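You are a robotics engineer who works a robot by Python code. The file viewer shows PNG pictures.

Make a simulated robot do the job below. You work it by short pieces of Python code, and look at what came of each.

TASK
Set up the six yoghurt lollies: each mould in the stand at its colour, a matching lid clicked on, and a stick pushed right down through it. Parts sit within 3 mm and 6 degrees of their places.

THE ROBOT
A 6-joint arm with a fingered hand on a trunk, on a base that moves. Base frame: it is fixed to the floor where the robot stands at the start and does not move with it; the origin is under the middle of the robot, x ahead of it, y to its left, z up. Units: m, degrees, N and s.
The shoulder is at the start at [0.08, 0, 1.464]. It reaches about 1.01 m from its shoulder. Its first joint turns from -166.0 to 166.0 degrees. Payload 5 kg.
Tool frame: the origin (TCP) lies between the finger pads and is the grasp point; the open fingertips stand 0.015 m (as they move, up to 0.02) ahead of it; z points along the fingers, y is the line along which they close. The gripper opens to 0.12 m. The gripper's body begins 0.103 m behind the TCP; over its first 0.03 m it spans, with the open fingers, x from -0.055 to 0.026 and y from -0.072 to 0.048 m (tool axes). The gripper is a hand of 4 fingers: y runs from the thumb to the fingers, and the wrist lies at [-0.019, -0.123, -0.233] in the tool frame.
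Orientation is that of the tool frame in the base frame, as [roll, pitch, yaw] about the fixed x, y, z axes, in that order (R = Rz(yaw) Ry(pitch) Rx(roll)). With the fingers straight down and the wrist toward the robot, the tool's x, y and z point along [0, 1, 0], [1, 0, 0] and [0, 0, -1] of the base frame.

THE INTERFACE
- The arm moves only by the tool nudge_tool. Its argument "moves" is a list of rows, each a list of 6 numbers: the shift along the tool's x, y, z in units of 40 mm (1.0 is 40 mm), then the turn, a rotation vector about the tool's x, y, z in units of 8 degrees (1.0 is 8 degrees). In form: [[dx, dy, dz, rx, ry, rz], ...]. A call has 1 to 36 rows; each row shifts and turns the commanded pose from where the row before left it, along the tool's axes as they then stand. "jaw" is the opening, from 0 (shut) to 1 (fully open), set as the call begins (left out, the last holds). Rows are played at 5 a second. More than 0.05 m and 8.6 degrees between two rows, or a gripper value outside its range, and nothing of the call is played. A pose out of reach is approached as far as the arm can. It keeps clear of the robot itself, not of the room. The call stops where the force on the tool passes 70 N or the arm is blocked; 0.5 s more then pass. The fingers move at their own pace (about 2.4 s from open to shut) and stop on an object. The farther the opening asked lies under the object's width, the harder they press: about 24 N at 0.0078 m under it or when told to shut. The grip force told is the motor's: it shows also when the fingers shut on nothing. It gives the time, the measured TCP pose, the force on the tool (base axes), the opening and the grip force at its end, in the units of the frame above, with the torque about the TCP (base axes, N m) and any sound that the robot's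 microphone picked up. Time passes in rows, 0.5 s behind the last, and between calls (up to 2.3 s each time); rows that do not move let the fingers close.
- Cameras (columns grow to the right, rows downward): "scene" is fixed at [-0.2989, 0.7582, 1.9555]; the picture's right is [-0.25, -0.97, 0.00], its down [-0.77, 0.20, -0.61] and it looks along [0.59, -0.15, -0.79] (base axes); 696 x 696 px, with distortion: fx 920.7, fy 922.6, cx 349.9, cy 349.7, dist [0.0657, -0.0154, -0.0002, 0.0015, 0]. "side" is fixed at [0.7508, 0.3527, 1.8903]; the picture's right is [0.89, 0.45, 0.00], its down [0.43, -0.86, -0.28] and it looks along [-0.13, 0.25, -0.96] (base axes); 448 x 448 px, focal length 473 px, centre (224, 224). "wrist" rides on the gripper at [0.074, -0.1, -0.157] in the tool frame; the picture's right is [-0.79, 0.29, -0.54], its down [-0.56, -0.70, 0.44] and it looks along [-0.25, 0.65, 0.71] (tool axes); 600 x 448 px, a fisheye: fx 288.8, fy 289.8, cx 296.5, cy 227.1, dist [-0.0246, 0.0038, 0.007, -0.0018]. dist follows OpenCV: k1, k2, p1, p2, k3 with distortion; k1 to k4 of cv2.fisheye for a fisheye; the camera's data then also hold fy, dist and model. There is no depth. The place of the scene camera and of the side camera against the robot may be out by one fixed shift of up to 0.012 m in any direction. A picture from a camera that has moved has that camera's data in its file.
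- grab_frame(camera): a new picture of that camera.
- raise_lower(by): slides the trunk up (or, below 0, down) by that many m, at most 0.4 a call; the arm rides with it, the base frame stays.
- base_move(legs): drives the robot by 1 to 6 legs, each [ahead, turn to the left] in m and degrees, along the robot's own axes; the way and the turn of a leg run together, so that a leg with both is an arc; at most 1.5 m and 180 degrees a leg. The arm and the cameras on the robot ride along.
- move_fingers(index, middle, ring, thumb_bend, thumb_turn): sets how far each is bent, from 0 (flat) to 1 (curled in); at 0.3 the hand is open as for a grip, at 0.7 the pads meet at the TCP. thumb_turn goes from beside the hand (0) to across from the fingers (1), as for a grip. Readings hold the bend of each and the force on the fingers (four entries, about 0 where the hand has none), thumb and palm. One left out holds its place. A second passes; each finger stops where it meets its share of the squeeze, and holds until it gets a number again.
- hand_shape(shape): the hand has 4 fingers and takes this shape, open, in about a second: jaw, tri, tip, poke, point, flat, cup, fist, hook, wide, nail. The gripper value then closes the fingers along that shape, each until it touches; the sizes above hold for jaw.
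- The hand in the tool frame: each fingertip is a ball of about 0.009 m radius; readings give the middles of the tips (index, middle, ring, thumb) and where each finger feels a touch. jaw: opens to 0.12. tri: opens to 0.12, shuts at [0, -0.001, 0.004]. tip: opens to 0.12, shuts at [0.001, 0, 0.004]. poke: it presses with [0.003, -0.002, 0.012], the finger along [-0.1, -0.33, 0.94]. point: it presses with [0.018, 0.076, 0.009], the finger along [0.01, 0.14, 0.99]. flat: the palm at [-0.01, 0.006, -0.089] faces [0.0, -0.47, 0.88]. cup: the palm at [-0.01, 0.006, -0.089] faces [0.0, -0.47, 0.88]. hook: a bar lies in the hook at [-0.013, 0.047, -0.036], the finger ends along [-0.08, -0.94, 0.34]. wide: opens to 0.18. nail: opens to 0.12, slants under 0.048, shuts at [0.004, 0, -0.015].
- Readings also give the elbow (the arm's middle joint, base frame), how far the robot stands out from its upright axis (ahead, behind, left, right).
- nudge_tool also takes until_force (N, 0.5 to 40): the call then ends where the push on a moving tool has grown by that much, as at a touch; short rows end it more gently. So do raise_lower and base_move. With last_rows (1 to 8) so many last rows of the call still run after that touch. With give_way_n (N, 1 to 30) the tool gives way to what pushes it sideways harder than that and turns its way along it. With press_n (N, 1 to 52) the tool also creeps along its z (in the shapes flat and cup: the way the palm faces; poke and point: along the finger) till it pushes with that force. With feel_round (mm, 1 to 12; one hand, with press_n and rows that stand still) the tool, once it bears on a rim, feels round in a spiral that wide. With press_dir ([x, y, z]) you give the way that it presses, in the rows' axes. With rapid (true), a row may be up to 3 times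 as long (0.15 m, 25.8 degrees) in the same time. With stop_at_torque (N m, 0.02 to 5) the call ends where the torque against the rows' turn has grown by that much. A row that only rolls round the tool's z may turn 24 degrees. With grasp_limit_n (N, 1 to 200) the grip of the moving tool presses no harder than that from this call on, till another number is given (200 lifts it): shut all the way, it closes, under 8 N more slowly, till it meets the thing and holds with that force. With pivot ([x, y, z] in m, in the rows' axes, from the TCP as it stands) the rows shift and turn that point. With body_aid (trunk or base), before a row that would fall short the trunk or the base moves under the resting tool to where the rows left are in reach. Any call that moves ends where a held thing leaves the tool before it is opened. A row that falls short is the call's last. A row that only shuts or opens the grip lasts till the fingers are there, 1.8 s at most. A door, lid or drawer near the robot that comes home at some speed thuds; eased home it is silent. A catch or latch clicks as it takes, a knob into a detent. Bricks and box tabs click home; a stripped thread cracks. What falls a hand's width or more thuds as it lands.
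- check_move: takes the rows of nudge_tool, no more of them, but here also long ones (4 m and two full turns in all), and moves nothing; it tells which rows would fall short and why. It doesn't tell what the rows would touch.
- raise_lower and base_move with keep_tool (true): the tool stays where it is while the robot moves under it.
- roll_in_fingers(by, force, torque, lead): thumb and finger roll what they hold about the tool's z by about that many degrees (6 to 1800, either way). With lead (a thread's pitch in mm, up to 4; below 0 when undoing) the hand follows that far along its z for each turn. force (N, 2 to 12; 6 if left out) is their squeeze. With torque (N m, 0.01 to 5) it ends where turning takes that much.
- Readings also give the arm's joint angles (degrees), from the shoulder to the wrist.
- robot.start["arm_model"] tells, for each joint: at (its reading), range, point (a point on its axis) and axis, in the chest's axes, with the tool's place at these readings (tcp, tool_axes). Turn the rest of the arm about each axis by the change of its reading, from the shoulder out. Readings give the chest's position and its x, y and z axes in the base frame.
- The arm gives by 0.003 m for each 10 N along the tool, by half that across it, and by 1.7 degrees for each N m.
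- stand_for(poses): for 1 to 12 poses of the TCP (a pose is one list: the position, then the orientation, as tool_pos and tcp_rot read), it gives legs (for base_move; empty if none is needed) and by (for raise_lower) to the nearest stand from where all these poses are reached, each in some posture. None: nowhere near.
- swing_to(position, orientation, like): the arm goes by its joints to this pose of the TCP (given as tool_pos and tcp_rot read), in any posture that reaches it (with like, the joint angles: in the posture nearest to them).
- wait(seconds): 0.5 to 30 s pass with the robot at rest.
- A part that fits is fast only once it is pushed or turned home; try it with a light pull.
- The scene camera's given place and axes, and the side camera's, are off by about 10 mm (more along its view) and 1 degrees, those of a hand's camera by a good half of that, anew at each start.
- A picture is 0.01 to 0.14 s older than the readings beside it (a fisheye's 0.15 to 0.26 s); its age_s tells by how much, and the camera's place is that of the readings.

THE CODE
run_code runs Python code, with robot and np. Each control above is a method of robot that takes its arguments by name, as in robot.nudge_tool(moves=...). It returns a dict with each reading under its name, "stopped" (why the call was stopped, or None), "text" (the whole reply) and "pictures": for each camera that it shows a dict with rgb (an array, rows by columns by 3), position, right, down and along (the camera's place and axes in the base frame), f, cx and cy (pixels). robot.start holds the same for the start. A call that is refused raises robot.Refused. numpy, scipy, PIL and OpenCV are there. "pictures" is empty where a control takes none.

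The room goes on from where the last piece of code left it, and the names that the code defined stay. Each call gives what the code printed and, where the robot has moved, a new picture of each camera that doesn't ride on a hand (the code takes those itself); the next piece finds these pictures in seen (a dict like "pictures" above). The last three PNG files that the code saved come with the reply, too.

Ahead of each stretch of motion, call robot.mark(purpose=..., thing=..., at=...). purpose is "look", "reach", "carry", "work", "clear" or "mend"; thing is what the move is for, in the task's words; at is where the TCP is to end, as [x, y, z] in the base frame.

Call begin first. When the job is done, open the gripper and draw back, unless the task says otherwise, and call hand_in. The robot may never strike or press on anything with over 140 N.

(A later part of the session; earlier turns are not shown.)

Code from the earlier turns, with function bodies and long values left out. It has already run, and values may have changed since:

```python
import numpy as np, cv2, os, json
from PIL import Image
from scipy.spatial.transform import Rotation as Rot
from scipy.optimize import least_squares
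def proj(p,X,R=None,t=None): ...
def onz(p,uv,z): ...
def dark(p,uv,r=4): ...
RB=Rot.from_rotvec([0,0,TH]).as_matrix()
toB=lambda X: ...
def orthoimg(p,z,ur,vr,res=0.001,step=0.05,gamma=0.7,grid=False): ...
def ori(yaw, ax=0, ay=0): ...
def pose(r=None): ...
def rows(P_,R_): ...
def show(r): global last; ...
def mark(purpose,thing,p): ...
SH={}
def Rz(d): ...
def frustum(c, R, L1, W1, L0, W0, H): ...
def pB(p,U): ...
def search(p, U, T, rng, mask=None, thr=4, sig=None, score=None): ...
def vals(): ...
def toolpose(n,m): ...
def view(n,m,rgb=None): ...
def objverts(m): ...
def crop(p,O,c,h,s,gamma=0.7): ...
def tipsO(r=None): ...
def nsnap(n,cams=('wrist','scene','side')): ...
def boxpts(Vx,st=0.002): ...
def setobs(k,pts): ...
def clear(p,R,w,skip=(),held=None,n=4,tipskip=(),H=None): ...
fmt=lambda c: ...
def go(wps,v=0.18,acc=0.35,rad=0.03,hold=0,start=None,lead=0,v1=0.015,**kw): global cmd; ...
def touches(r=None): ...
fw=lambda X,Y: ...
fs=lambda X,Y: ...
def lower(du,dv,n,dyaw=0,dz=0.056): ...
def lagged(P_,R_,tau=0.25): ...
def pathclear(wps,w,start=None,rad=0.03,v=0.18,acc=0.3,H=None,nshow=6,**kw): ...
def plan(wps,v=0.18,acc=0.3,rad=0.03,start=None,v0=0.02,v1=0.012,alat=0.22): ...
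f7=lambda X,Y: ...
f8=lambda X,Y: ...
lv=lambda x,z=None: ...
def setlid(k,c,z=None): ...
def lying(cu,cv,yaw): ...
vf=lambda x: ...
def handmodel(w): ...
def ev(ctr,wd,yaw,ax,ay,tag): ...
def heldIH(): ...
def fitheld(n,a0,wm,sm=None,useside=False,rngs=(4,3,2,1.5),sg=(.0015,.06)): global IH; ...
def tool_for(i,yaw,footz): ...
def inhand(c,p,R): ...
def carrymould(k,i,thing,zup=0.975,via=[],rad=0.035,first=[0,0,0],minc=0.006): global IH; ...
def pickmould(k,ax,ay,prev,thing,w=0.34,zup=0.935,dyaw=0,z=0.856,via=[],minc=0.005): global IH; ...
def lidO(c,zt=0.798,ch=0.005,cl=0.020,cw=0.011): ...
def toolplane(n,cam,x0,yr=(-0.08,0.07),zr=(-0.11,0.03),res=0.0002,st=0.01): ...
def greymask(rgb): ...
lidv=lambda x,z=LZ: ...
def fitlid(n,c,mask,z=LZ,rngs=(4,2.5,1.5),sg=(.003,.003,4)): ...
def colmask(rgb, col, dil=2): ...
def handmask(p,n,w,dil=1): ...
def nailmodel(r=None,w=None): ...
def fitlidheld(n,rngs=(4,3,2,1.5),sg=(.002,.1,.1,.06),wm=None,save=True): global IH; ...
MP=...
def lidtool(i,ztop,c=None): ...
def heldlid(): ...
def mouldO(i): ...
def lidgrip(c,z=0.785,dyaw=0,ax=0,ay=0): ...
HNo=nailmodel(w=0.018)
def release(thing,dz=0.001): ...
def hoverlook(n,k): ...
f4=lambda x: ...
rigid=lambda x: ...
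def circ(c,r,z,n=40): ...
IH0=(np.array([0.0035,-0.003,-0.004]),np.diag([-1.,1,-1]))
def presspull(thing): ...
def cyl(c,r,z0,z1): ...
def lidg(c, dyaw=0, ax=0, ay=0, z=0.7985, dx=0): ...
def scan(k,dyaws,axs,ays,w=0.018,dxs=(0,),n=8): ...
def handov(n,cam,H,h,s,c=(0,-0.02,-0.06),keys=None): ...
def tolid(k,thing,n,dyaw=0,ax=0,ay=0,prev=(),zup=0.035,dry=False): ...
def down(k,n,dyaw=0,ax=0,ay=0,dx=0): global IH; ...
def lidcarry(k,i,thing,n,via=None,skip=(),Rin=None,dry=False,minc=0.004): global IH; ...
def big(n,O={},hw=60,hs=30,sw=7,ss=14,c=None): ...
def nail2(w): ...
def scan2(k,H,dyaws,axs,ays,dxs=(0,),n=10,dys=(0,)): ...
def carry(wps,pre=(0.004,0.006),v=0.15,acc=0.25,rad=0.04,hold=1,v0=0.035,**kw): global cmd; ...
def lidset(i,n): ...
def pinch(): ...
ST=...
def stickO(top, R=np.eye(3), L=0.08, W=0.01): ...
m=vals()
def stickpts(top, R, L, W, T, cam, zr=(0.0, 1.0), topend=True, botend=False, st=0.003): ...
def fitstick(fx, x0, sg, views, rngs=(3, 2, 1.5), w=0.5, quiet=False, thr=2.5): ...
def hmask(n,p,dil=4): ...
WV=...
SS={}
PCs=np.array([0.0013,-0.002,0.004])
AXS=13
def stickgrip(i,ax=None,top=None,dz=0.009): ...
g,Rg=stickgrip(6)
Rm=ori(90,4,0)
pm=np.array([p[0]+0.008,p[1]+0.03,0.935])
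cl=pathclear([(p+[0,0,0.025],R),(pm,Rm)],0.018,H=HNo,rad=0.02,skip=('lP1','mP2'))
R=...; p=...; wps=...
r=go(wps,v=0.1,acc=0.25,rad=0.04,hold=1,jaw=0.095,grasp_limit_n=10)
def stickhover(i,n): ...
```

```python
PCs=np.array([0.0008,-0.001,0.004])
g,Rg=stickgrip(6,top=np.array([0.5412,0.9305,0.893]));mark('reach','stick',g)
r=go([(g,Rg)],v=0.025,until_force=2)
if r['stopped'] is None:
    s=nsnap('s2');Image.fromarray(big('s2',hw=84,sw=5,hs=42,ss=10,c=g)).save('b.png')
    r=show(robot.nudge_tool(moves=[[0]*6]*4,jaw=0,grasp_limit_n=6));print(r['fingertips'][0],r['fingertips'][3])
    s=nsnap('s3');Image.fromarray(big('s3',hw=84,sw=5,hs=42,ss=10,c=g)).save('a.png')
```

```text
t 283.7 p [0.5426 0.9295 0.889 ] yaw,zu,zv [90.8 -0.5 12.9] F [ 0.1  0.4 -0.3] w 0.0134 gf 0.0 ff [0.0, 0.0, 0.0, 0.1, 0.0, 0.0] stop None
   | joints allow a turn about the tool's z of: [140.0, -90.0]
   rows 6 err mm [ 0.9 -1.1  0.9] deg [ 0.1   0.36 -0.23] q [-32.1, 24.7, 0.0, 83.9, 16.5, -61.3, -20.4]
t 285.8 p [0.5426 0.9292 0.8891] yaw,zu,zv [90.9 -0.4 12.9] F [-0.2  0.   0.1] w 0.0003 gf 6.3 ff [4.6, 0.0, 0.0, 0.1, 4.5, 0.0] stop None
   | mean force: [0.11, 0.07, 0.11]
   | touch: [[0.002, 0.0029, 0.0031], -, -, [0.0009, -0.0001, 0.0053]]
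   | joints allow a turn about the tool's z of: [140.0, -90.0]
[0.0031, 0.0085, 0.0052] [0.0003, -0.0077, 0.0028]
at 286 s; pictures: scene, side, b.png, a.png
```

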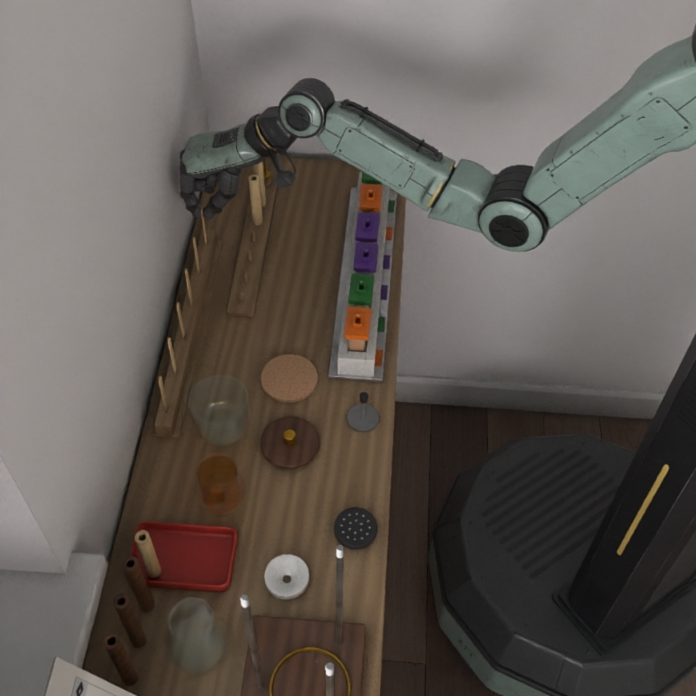

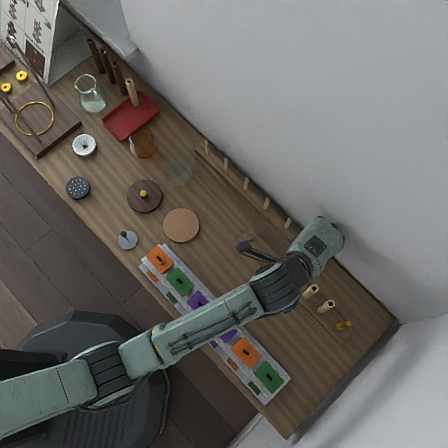

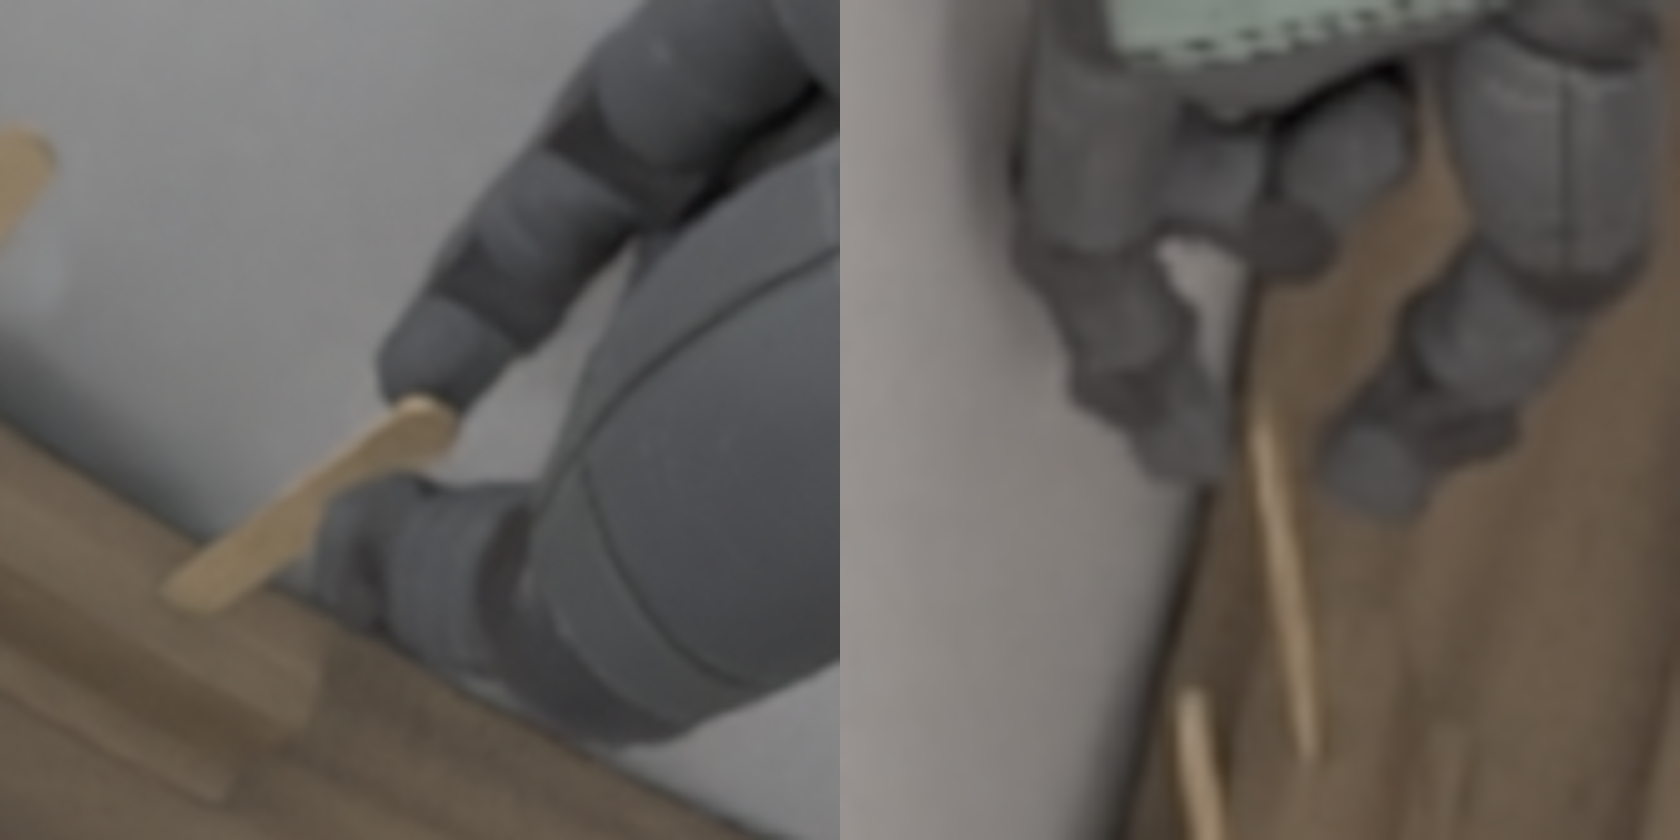

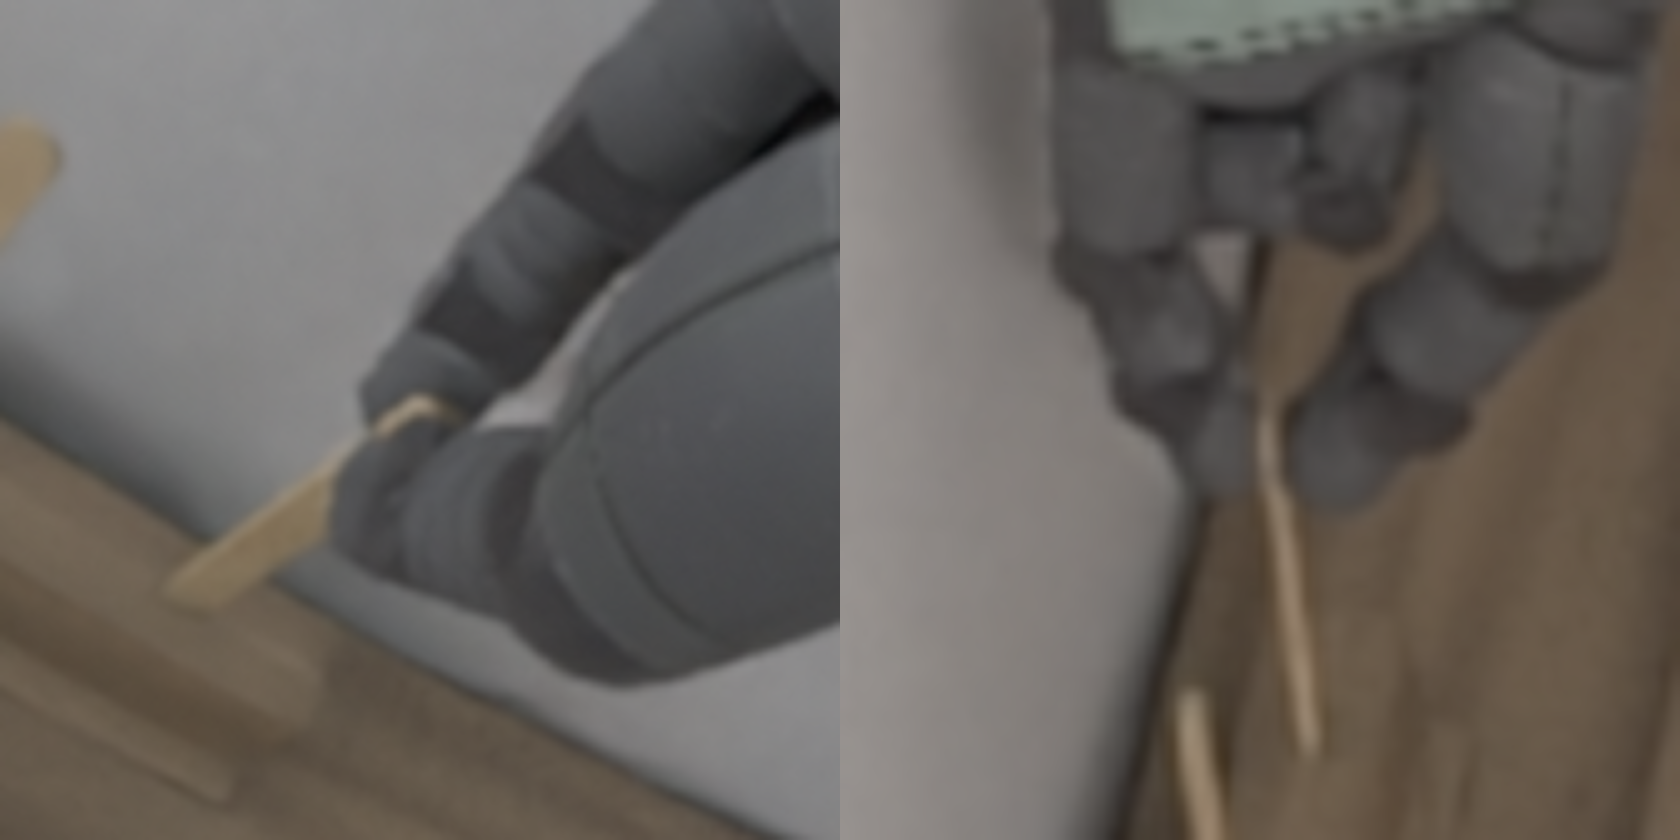

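```python
p,R=pose();mark('carry','stick',[0.678,0.658,0.91])
r=go([(p+[0,0,0.04],R)],v=0.025,hold=1,until_force=4);print(r['fingertips'][0],r['fingertips'][3])
s=nsnap('s4');Image.fromarray(big('s4',hw=84,sw=5,hs=52,ss=8,c=pose()[0]-[0,0,0.04])[:832] if 0 else big('s4',hw=80,sw=5,hs=50,ss=8,c=pose()[0]-[0,0,0.04])).save('a.png')
```

```text
t 288.2 p [0.5426 0.9288 0.9296] yaw,zu,zv [90.8 -0.5 12.9] F [-0.4 -0.6 -1.2] w 0.0004 gf 5.9 ff [4.4, 0.0, 0.0, 0.1, 4.4, 0.0] stop None
   | touch: [[0.0026, 0.0018, 0.0042], -, -, [0.0011, 0.0005, 0.0039]]
   | joints allow a turn about the tool's z of: [150.0, -100.0]
   rows 10 err mm [-0.1 -0.4  0.5] deg [-0.    0.1   0.02] q [-32.1, 26.2, 0.0, 88.6, 15.6, -67.2, -18.4]
[0.0031, 0.0085, 0.0052] [0.0003, -0.0077, 0.0028]
at 288 s; pictures: scene, side, a.png
```

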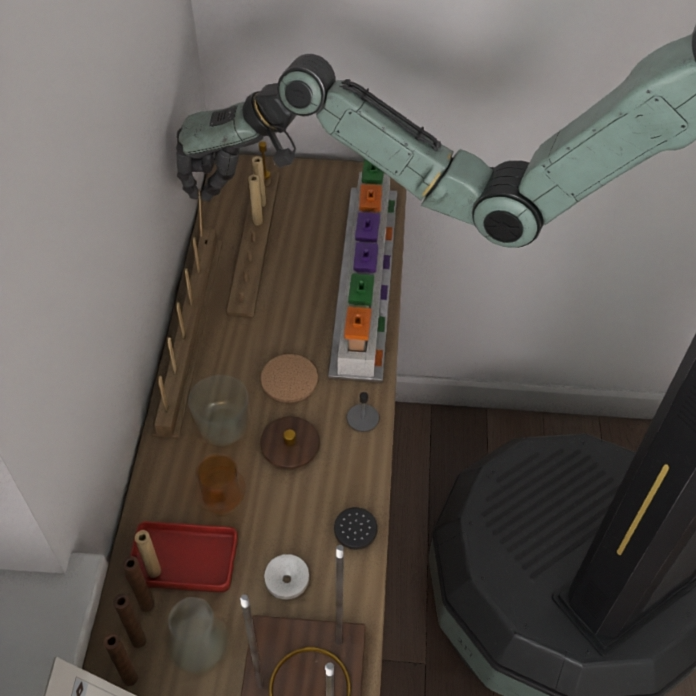

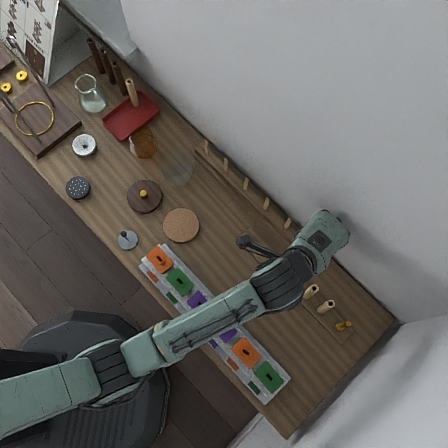

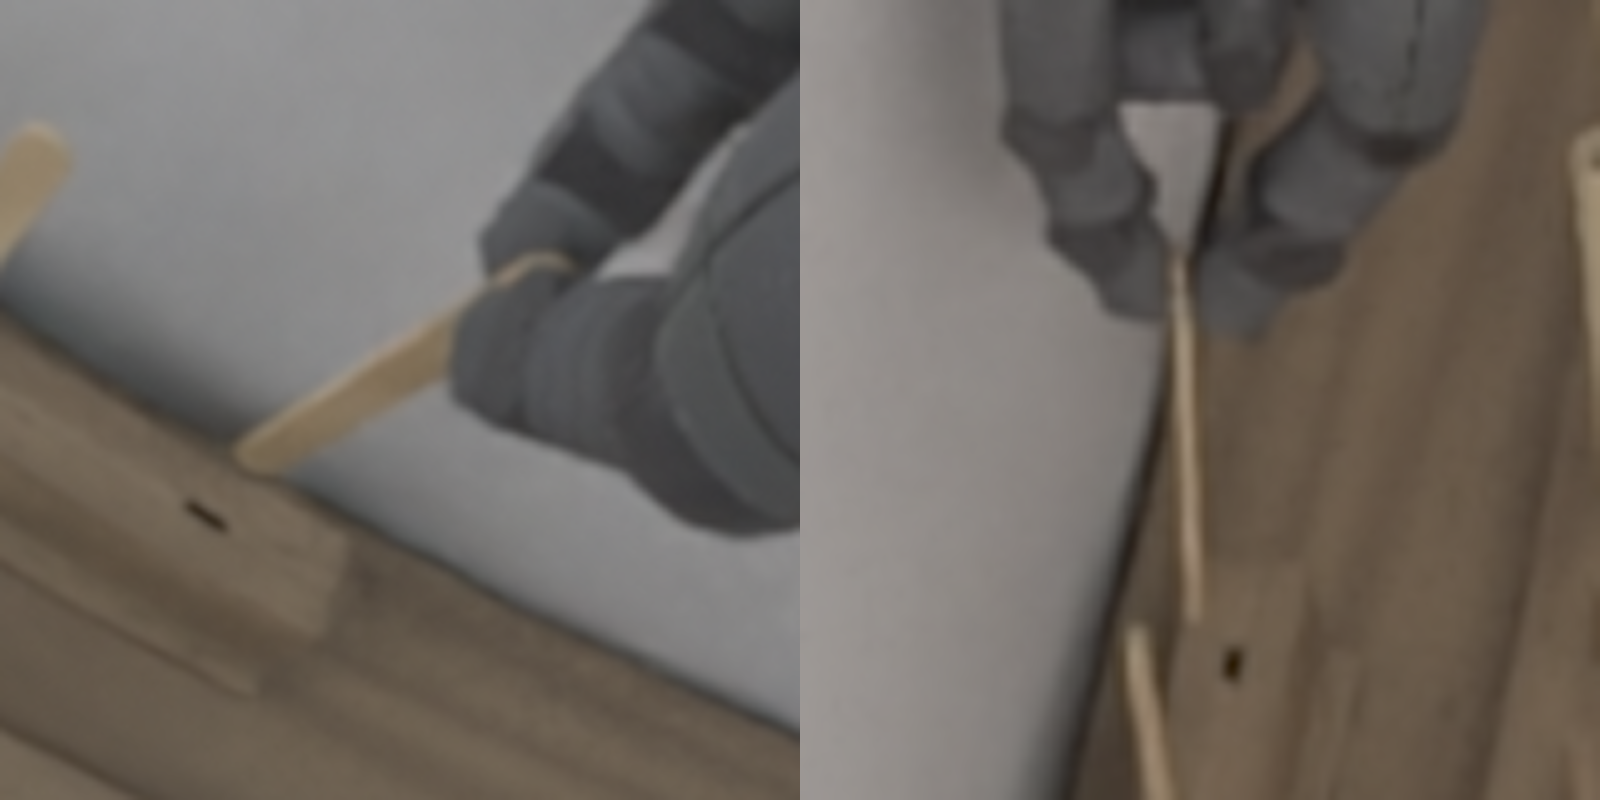

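```python
SL=0.10
def initheld(top,i,n):
    global SI
    p,R=SH[n]['pose'];SI=(R.T@(top-p),R.T@Rot.from_rotvec(np.radians([4,SS[i][4],0.6])).as_matrix())
def stickw(n=None):
    if n is None: p,R=pose()
    else: pt,Rt=toolpose(n,vals());p,R=toB(pt),RB.T@Rt
    t=p+R@SI[0];Rs=R@SI[1];return t,Rs,t-Rs[:,2]*SL
def fitheld(n,sg=(.001,.0007,.001,.06,.06,.12),sL=0.0001,side=False,zr=(0,1),botend=True,save=True,extra={},rngs=(4,3,2,1.5),name='a.png'):
    global SI,SL
    m=vals();pt,Rt=toolpose(n,m);pt=toB(pt);Rt=RB.T@Rt;pw=view(n,m);ps=view('scene',m,SH[n]['scene']['rgb']);piv=np.array([0,0,-0.009])
    def ih(x):
        R_=SI[1]@Rot.from_rotvec(x[3:6]).as_matrix();return SI[0]+SI[1]@(piv+x[:3])-R_@piv,R_
    # x[7:10]: offset of the scene view against the hand view
    fx=lambda x,j:(pt+Rt@ih(x)[0]+(x[7:10] if j==1 else 0),Rt@ih(x)[1],SL+x[6],0.0099,0.002)
    k_=dict(zr=zr,topend=False,botend=botend);vs=[(pw,hmask(n,pw,2),k_),(ps,hmask(n,ps,0),k_)]
    x=fitstick(fx,np.zeros(10),[*sg,sL,.0007,.0007,.0007],vs,rngs=rngs);SI=ih(x);SL+=x[6]
    t,Rs,b=stickw(n)
    print('top',t.round(4),'tip',b.round(4),'up',Rs[:,2].round(3),'yaw',np.degrees(np.arctan2(Rs[1,0],Rs[0,0])).round(1),'L',round(SL,4),'in tool',SI[0].round(4),np.degrees(Rot.from_matrix(SI[1]@IH0[1].T).as_rotvec()).round(1))
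    if save:
        O={'s':stickO(t,Rs,SL)};O.update(extra);c=b+Rs[:,2]*0.03
        Image.fromarray(np.hstack([crop(pw,O,c,57,7),crop(ps,O,c,40,10)[:798]])).save(name)
    return t,Rs,b
initheld(np.array([0.5412,0.9305,0.893]),6,'s3')
_=fitheld('s4',sL=0.005)
m=vals()
def slotfix(i,names):
    out=[]
    for n,cam in names:
        p=view(cam,m,SH[n][cam]['rgb']);c=np.array([MP[i][0],MP[i][1],0.8835]);uv=dark(p,pB(p,c)[0],r=4);out.append(toB(onz(p,uv,0.8835)[0])[:2])
    return np.array(out)
for i in range(6): print(i,MP[i],slotfix(i,[('s4','side'),('s4','scene')]).round(4).tolist())
ur=(0.30,0.72);vr=(0.625,0.69)
Image.fromarray(np.vstack([orthoimg(view(c,m,SH[n][c]['rgb']),0.886,ur,vr,res=0.00025,step=0.02) for n,c in(('s4','side'),('s4','scene'),('l40','side'))])).save('b.png')
```

```text
fit [ 0.0021  0.0002  0.0001  0.0031  0.0268  0.077  -0.0033 -0.0002 -0.0002 -0.0003] sd [0.0005 0.0005 0.001  0.0048 0.0074 0.0201 0.0015 0.0007 0.0004 0.0007] n [46, 63] med 0.2
top [0.5436 0.9296 0.9333] tip [0.5373 0.9366 0.837 ] up [ 0.064 -0.072  0.995] yaw 5.2 L 0.0967 in tool [-0.001   0.0023 -0.0035] [ 8.6  3.7 -3.8]
0 [0.3392, 0.6563, 0] [[0.3411, 0.659], [0.3397, 0.6588]]
1 [0.4086, 0.657, 0] [[0.4071, 0.6587], [0.4061, 0.6589]]
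2 [0.4753, 0.6579, -1.5] [[0.4719, 0.6569], [0.4749, 0.6571]]
3 [0.5433, 0.6567, 0] [[0.5436, 0.6566], [0.5414, 0.6592]]
4 [0.6108, 0.6568, 0] [[0.6112, 0.6586], [0.6108, 0.659]]
5 [0.6776, 0.657, 0] [[0.6785, 0.6593], [0.6776, 0.6598]]
at 288 s; pictures: a.png, b.png
```

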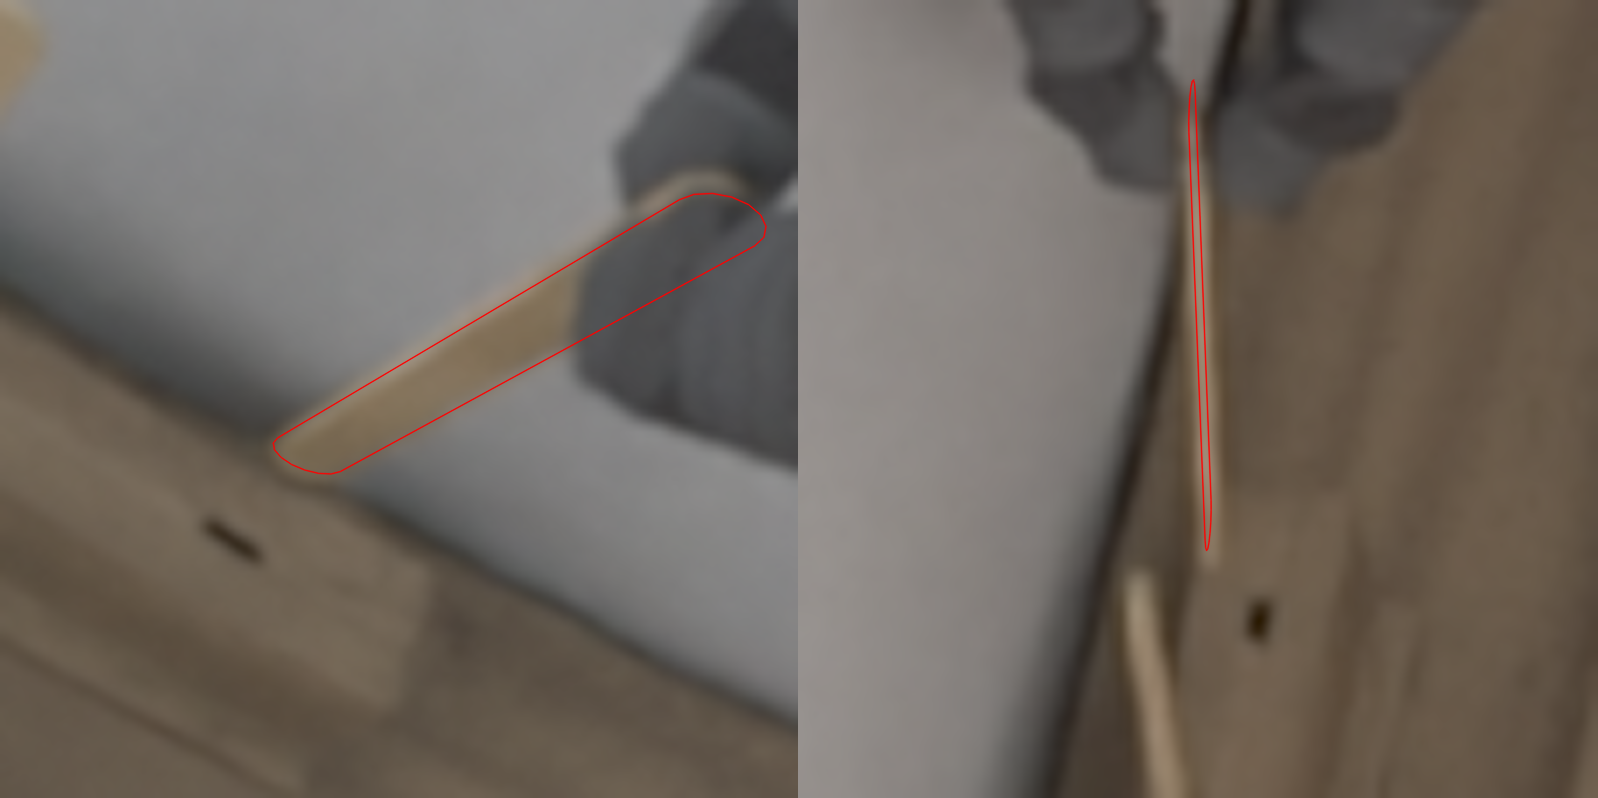

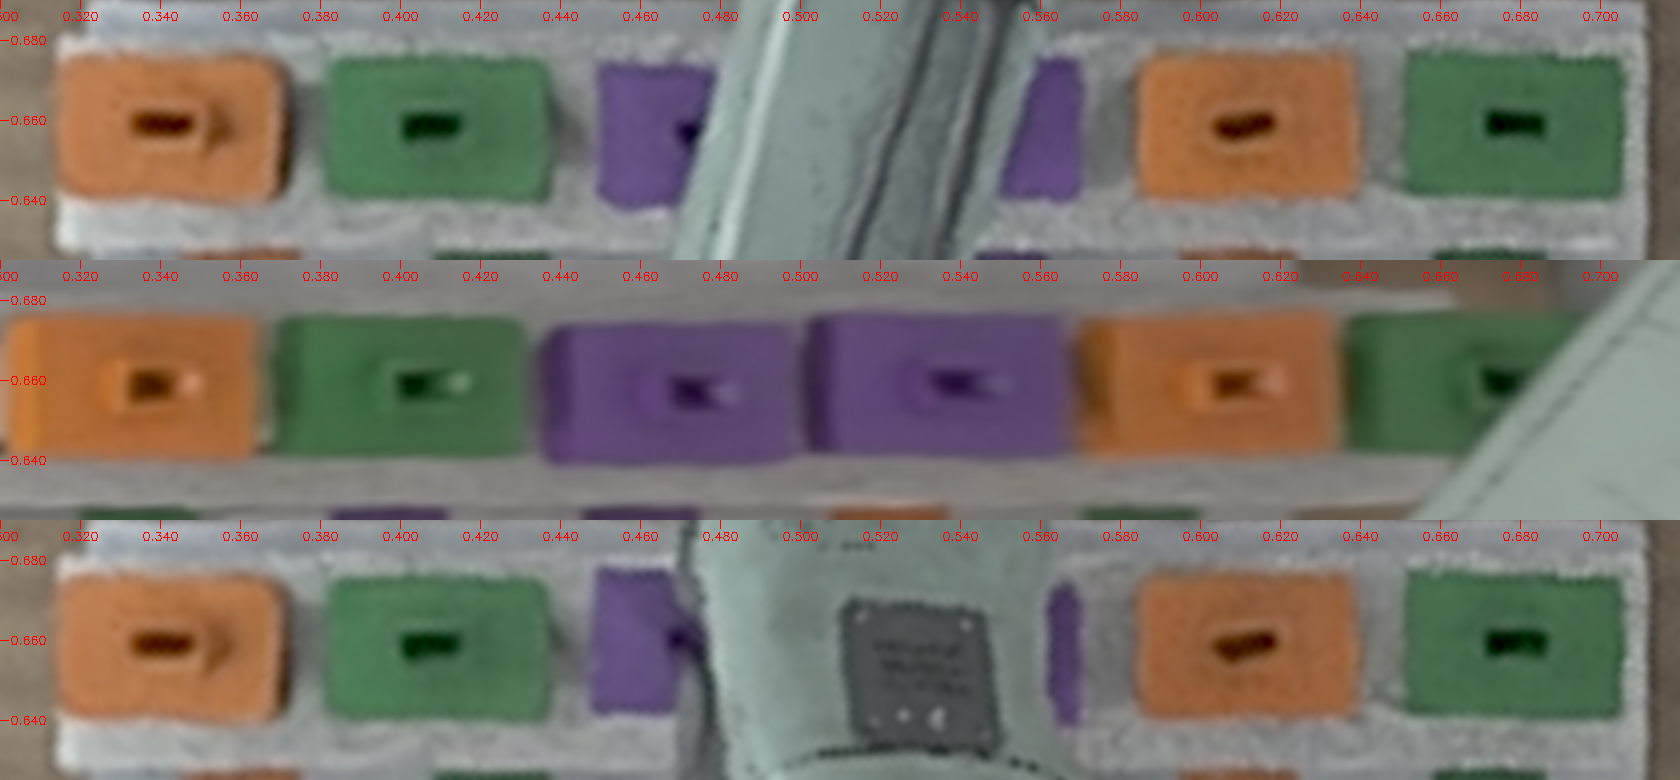

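```python
Image.fromarray(crop(view('s4',m),{},pose()[0]-[0,0,0.03],45,14)).save('c.png')
pw=view('s4',m);print(pB(pw,pose()[0]-[0,0,0.03]))
O={k:v for k,v in objverts(m).items() if k.startswith(('hole','tag','top'))};print(O.keys())
Image.fromarray(np.hstack([crop(view('side',m,SH['s4']['side']['rgb']),O,[0.51,0.657,0.84],80,5),crop(view('scene',m,SH['s4']['scene']['rgb']),O,[0.47,0.657,0.84],100,4)])).save('b.png')
```

```text
[[271.07272245 305.62116796]]
dict_keys(['hole0', 'tag0', 'hole1', 'tag1', 'hole2', 'tag2', 'hole3', 'tag3', 'hole4', 'tag4', 'hole5', 'tag5', 'top'])
at 288 s; pictures: c.png, b.png
```

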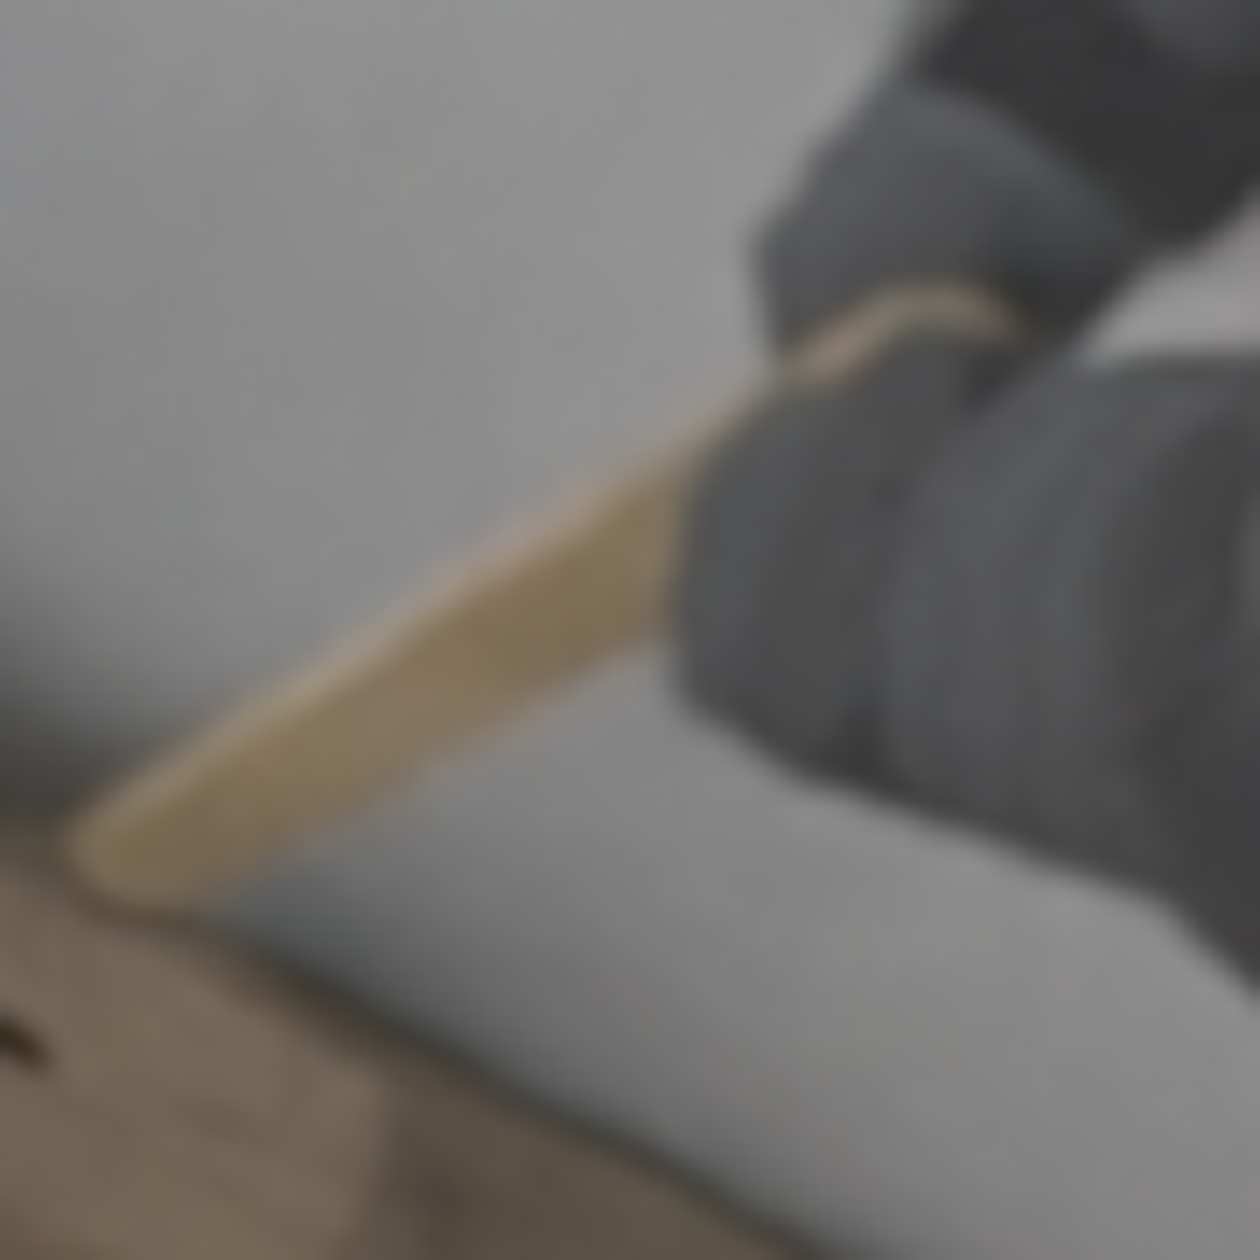

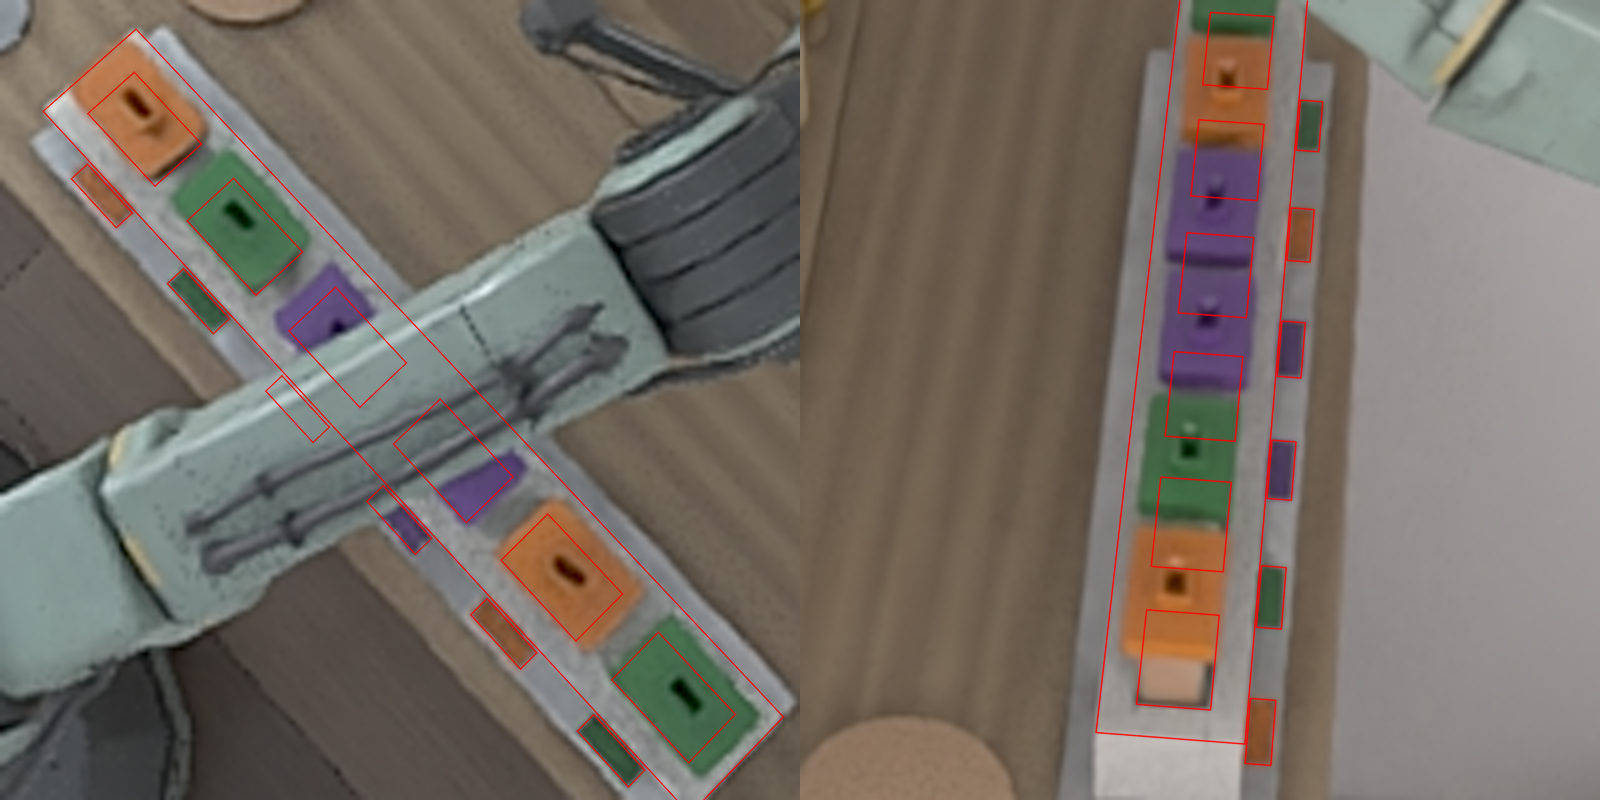

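```python
SL=0.10
SI=(np.array([0.0003,0.0025,-0.0038]),Rot.from_rotvec(np.radians([8.6,3.0,-4.5])).as_matrix()@IH0[1])
SP={0:[0.3405,0.6589,0],1:[0.4072,0.6588,0],2:[0.4755,0.657,-1],3:[0.5425,0.6592,0],4:[0.6112,0.6588,0],5:[0.6785,0.6595,-0.5]}
CT=0.887
def sticktool(tip,yaw,up=(0,0,1)):
    up=np.array(up,float);up/=np.linalg.norm(up);x=Rz(yaw)[:,0];x=x-up*(x@up);x/=np.linalg.norm(x);Rs=np.c_[x,np.cross(up,x),up];R=Rs@SI[1].T
    return np.array(tip)+up*SL-R@SI[0],R
def heldstick():
    z=np.arange(0.012,SL,0.004);pts=np.vstack([SI[0]+np.outer(-z,SI[1][:,2])+SI[1][:,0]*dx for dx in(-.003,.003)]);return np.c_[pts,np.full(len(pts),0.002)]
def collarO(i,c=None):
    c=SP[i] if c is None else c;f=lambda L,W,z:frustum(np.array([c[0],c[1],z]),Rz(c[2]),L,W,L,W,.001)
    return {'top_c':f(.020,.011,CT),'top_f':f(.015,.007,CT),'top_l':f(.054,.036,0.882)}
def stickcarry(k,i,n,pre=(),dry=False,v0=0.02,zt=0.898):
    p,R=pose();pt,Rt=sticktool([SP[i][0],SP[i][1],zt],SP[i][2]);z1=pt[2]+0.016
    p0=p+[0,0,sum(pre)]
    wps=[(np.array([p[0],p[1]-0.012,max(p0[2]+0.03,0.97)]),R),(np.array([p[0]+(pt[0]-p[0])*0.12,p[1]-0.06,z1]),Rt),(np.array([pt[0],pt[1]+0.012,z1]),Rt),(pt,Rt)]
    cl=pathclear(wps,0.002,start=(p0,R),held=heldstick(),rad=0.04,skip=('stick%d'%k,),v=0.16)
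    if dry or cl<0.004: return
    r=carry(wps,pre=pre,v=0.16,acc=0.28,v0=v0);nsnap(n);fitheld(n,sg=(.0006,.0005,.0006,.04,.05,.06),extra=collarO(i));return r
r=stickcarry(6,5,'s5')
```

```text
rows 14 path clearance: mid/backwall 9 held/lG2 11 held/mG2 22 held/rack 24 held/tube1 33 held/lO2 40
Traceback (most recent call last):
  File "code138", line 20, in <module>
    r=stickcarry(6,5,'s5')
  File "code138", line 19, in stickcarry
    r=carry(wps,pre=pre,v=0.16,acc=0.28,v0=v0);nsnap(n);fitheld(n,sg=(.0006,.0005,.0006,.04,.05,.06),extra=collarO(i));return r
  File "code115", line 5, in carry
    P_=np.vstack([Pp[:-1],P_]);R_=np.concatenate([[R]*len(pre),R_]);m_=rows(P_,R_)+[[0]*6]*hold;assert len(m_)<=36,len(m_)
ValueError: all the input array dimensions except for the concatenation axis must match exactly, but along dimension 1, the array at index 0 has size 0 and the array at index 1 has size 3
at 288 s; pictures: none, as the robot has not moved
```

```python
def carry(wps,pre=(0.004,0.006),v=0.15,acc=0.25,rad=0.04,hold=1,v0=0.035,**kw):
    global cmd
    p,R=pose();Pp=[p]+[p+[0,0,z] for z in np.cumsum(pre)]
    P_,R_=plan(wps,v,acc,rad,(Pp[-1],R),v0=v0,v1=0.015)
    P_=np.array(Pp[:-1]+list(P_));R_=np.array([R]*len(pre)+list(R_));m_=rows(P_,R_)+[[0]*6]*hold;assert len(m_)<=36,len(m_)
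    r=show(robot.nudge_tool(moves=m_,**kw));p,R=pose();cmd=(P_[-1],R_[-1])
    print('   rows',len(m_),'err mm',((p-P_[-1])*1000).round(1),'q',r['joint angles']);return r
r=stickcarry(6,5,'s5')
```

```text
rows 14 path clearance: mid/backwall 9 held/lG2 11 held/mG2 22 held/rack 24 held/tube1 33 held/lO2 40
t 291.5 p [0.6761 0.6563 0.992 ] yaw,zu,zv [84.9  3.9  8.8] F [ 0.3 -1.2  0.2] w 0.0004 gf 6.1 ff [4.4, 0.0, 0.0, 0.0, 4.3, 0.1] stop None
   | touch: [[0.0022, 0.0025, 0.0037], -, -, [0.0017, 0.0003, 0.0041]]
   | joints allow a turn about the tool's z of: [90.0, -40.0]
   rows 15 err mm [-2.7 -1.2 -1.9] q [-3.3, 11.0, 0.0, 127.1, 26.8, -97.9, -29.0]
  fit [-0.0002  0.0002  0.      0.012  -0.0097 -0.1076 -0.      0.     -0.0003  0.    ] sd [0.0003 0.0003 0.0005 0.0037 0.004  0.0198 0.0001 0.0007 0.0003 0.0007] n [52, 65] med 0.14
top [0.6754 0.6579 0.997 ] tip [0.6774 0.6596 0.897 ] up [-0.02  -0.017  1.   ] yaw -7.0 L 0.1 in tool [ 0.0006  0.0026 -0.0038] [8.  2.  1.6]
at 292 s; pictures: scene, side, a.png
```

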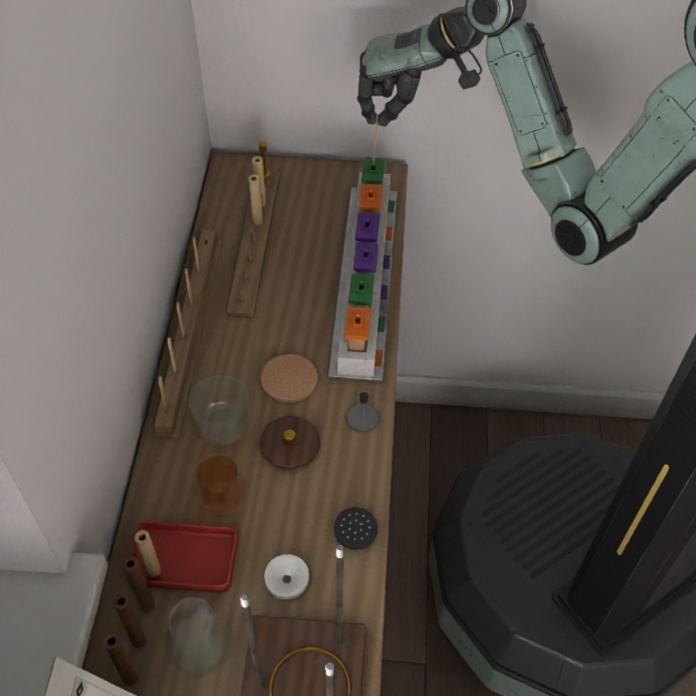

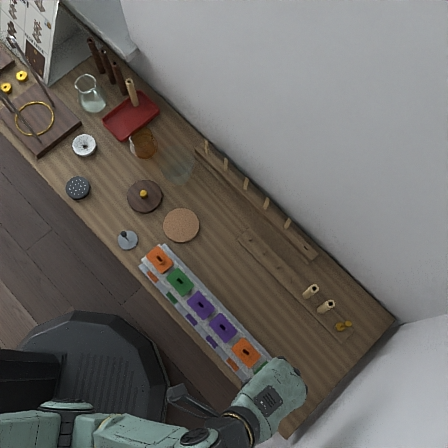

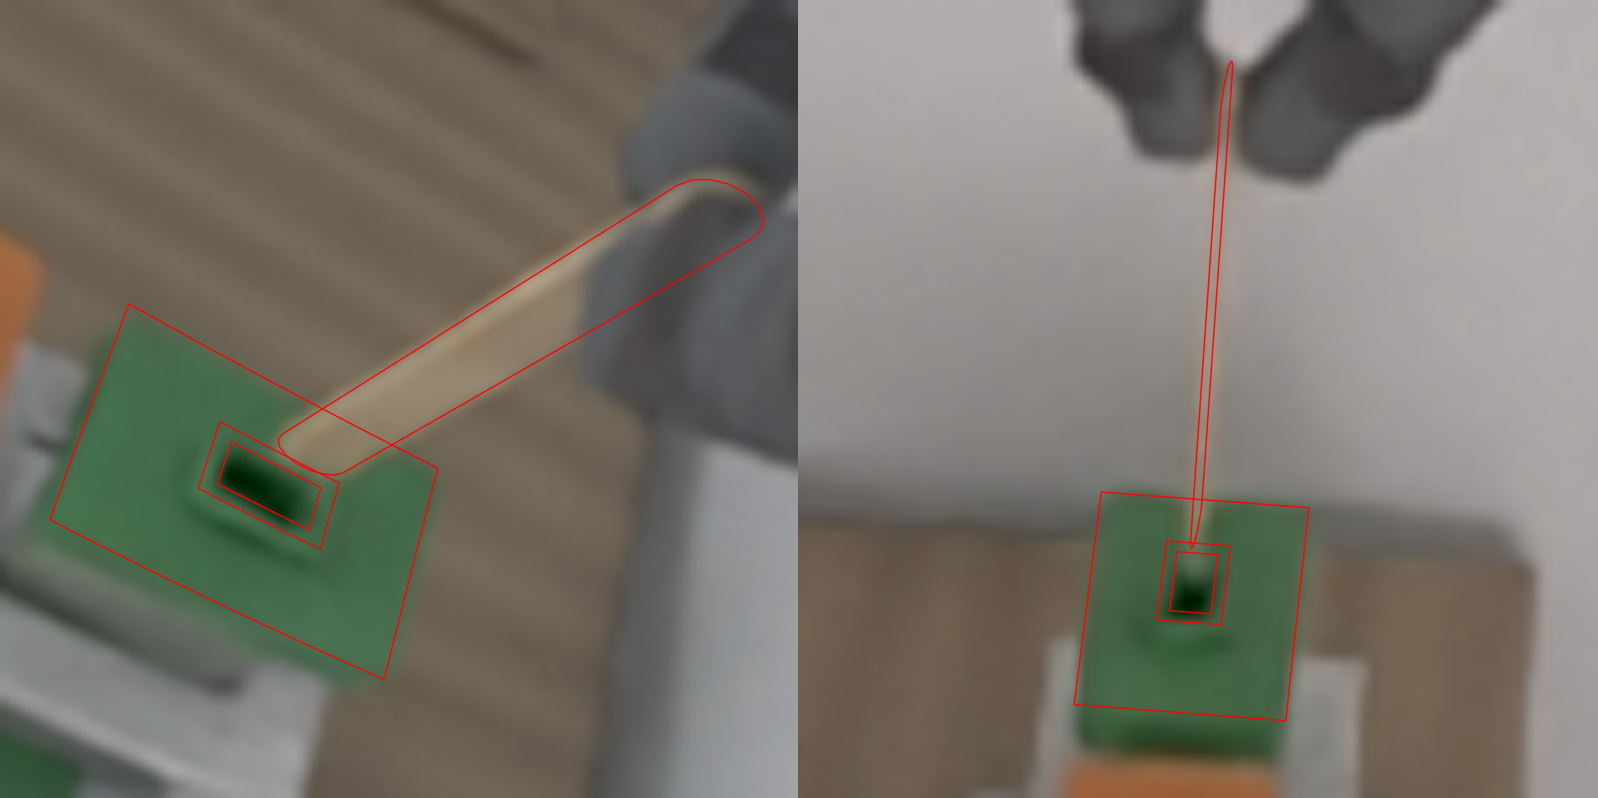

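```python
def setyaw(yz):
    global SI
    t=SI[1][:,2];x=Rot.from_rotvec([0,0,np.radians(yz)]).as_matrix()@[-1.,0,0];x=x-t*(x@t);x/=np.linalg.norm(x);SI=(SI[0],np.c_[x,np.cross(t,x),t])
setyaw(-5.0)
def insert(i,n,zend=0.812,uf=3):
    c=SP[i];p1,R1=sticktool([c[0],c[1],0.8915],c[2]);p2,_=sticktool([c[0],c[1],zend],c[2]);mark('work','stick',p2)
    r=go([(p1,R1),(p2,R1)],v=0.022,rad=0.001,until_force=uf);print('tip z',stickw()[2].round(4),r['touch'])
    nsnap(n);t,Rs,b=stickw(n);O={'s':stickO(t,Rs,SL)};O.update(collarO(i));Image.fromarray(big(n,O,c=np.array([c[0],c[1],(t[2]+CT)/2]),hw=60,sw=7,hs=35,ss=12)).save('a.png');return r
r=insert(5,'s6')
```

```text
t 295.9 p [0.6788 0.658  0.9186] yaw,zu,zv [84.8  3.1  8.1] F [0.3 0.1 0.5] w 0.0004 gf 6.6 ff [4.9, 0.1, 0.0, 0.1, 5.0, 0.0] stop stopped in row 19: the force on the tool changed by as much as was asked; the commanded pose now lies on the row's line, as far along as the tool got
   | touch: [[0.0017, 0.0017, 0.0043], -, -, [0.0002, 0.0, 0.0041]]
   | joints allow a turn about the tool's z of: [110.0, -50.0]
   | stopped in row 19: the force on the tool changed by as much as was asked; the commanded pose now lies on the row's line, as far along as the tool got
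   rows 20 err mm [-0.3  0.6 10.7] deg [-0.38 -0.19  0.02] q [-3.1, 5.8, 0.0, 119.4, 26.8, -87.3, -34.4]
tip z [0.6786 0.6607 0.8227] [[0.0017, 0.0017, 0.0043], None, None, [0.0002, 0.0, 0.0041]]
at 296 s; pictures: scene, side, a.png
```

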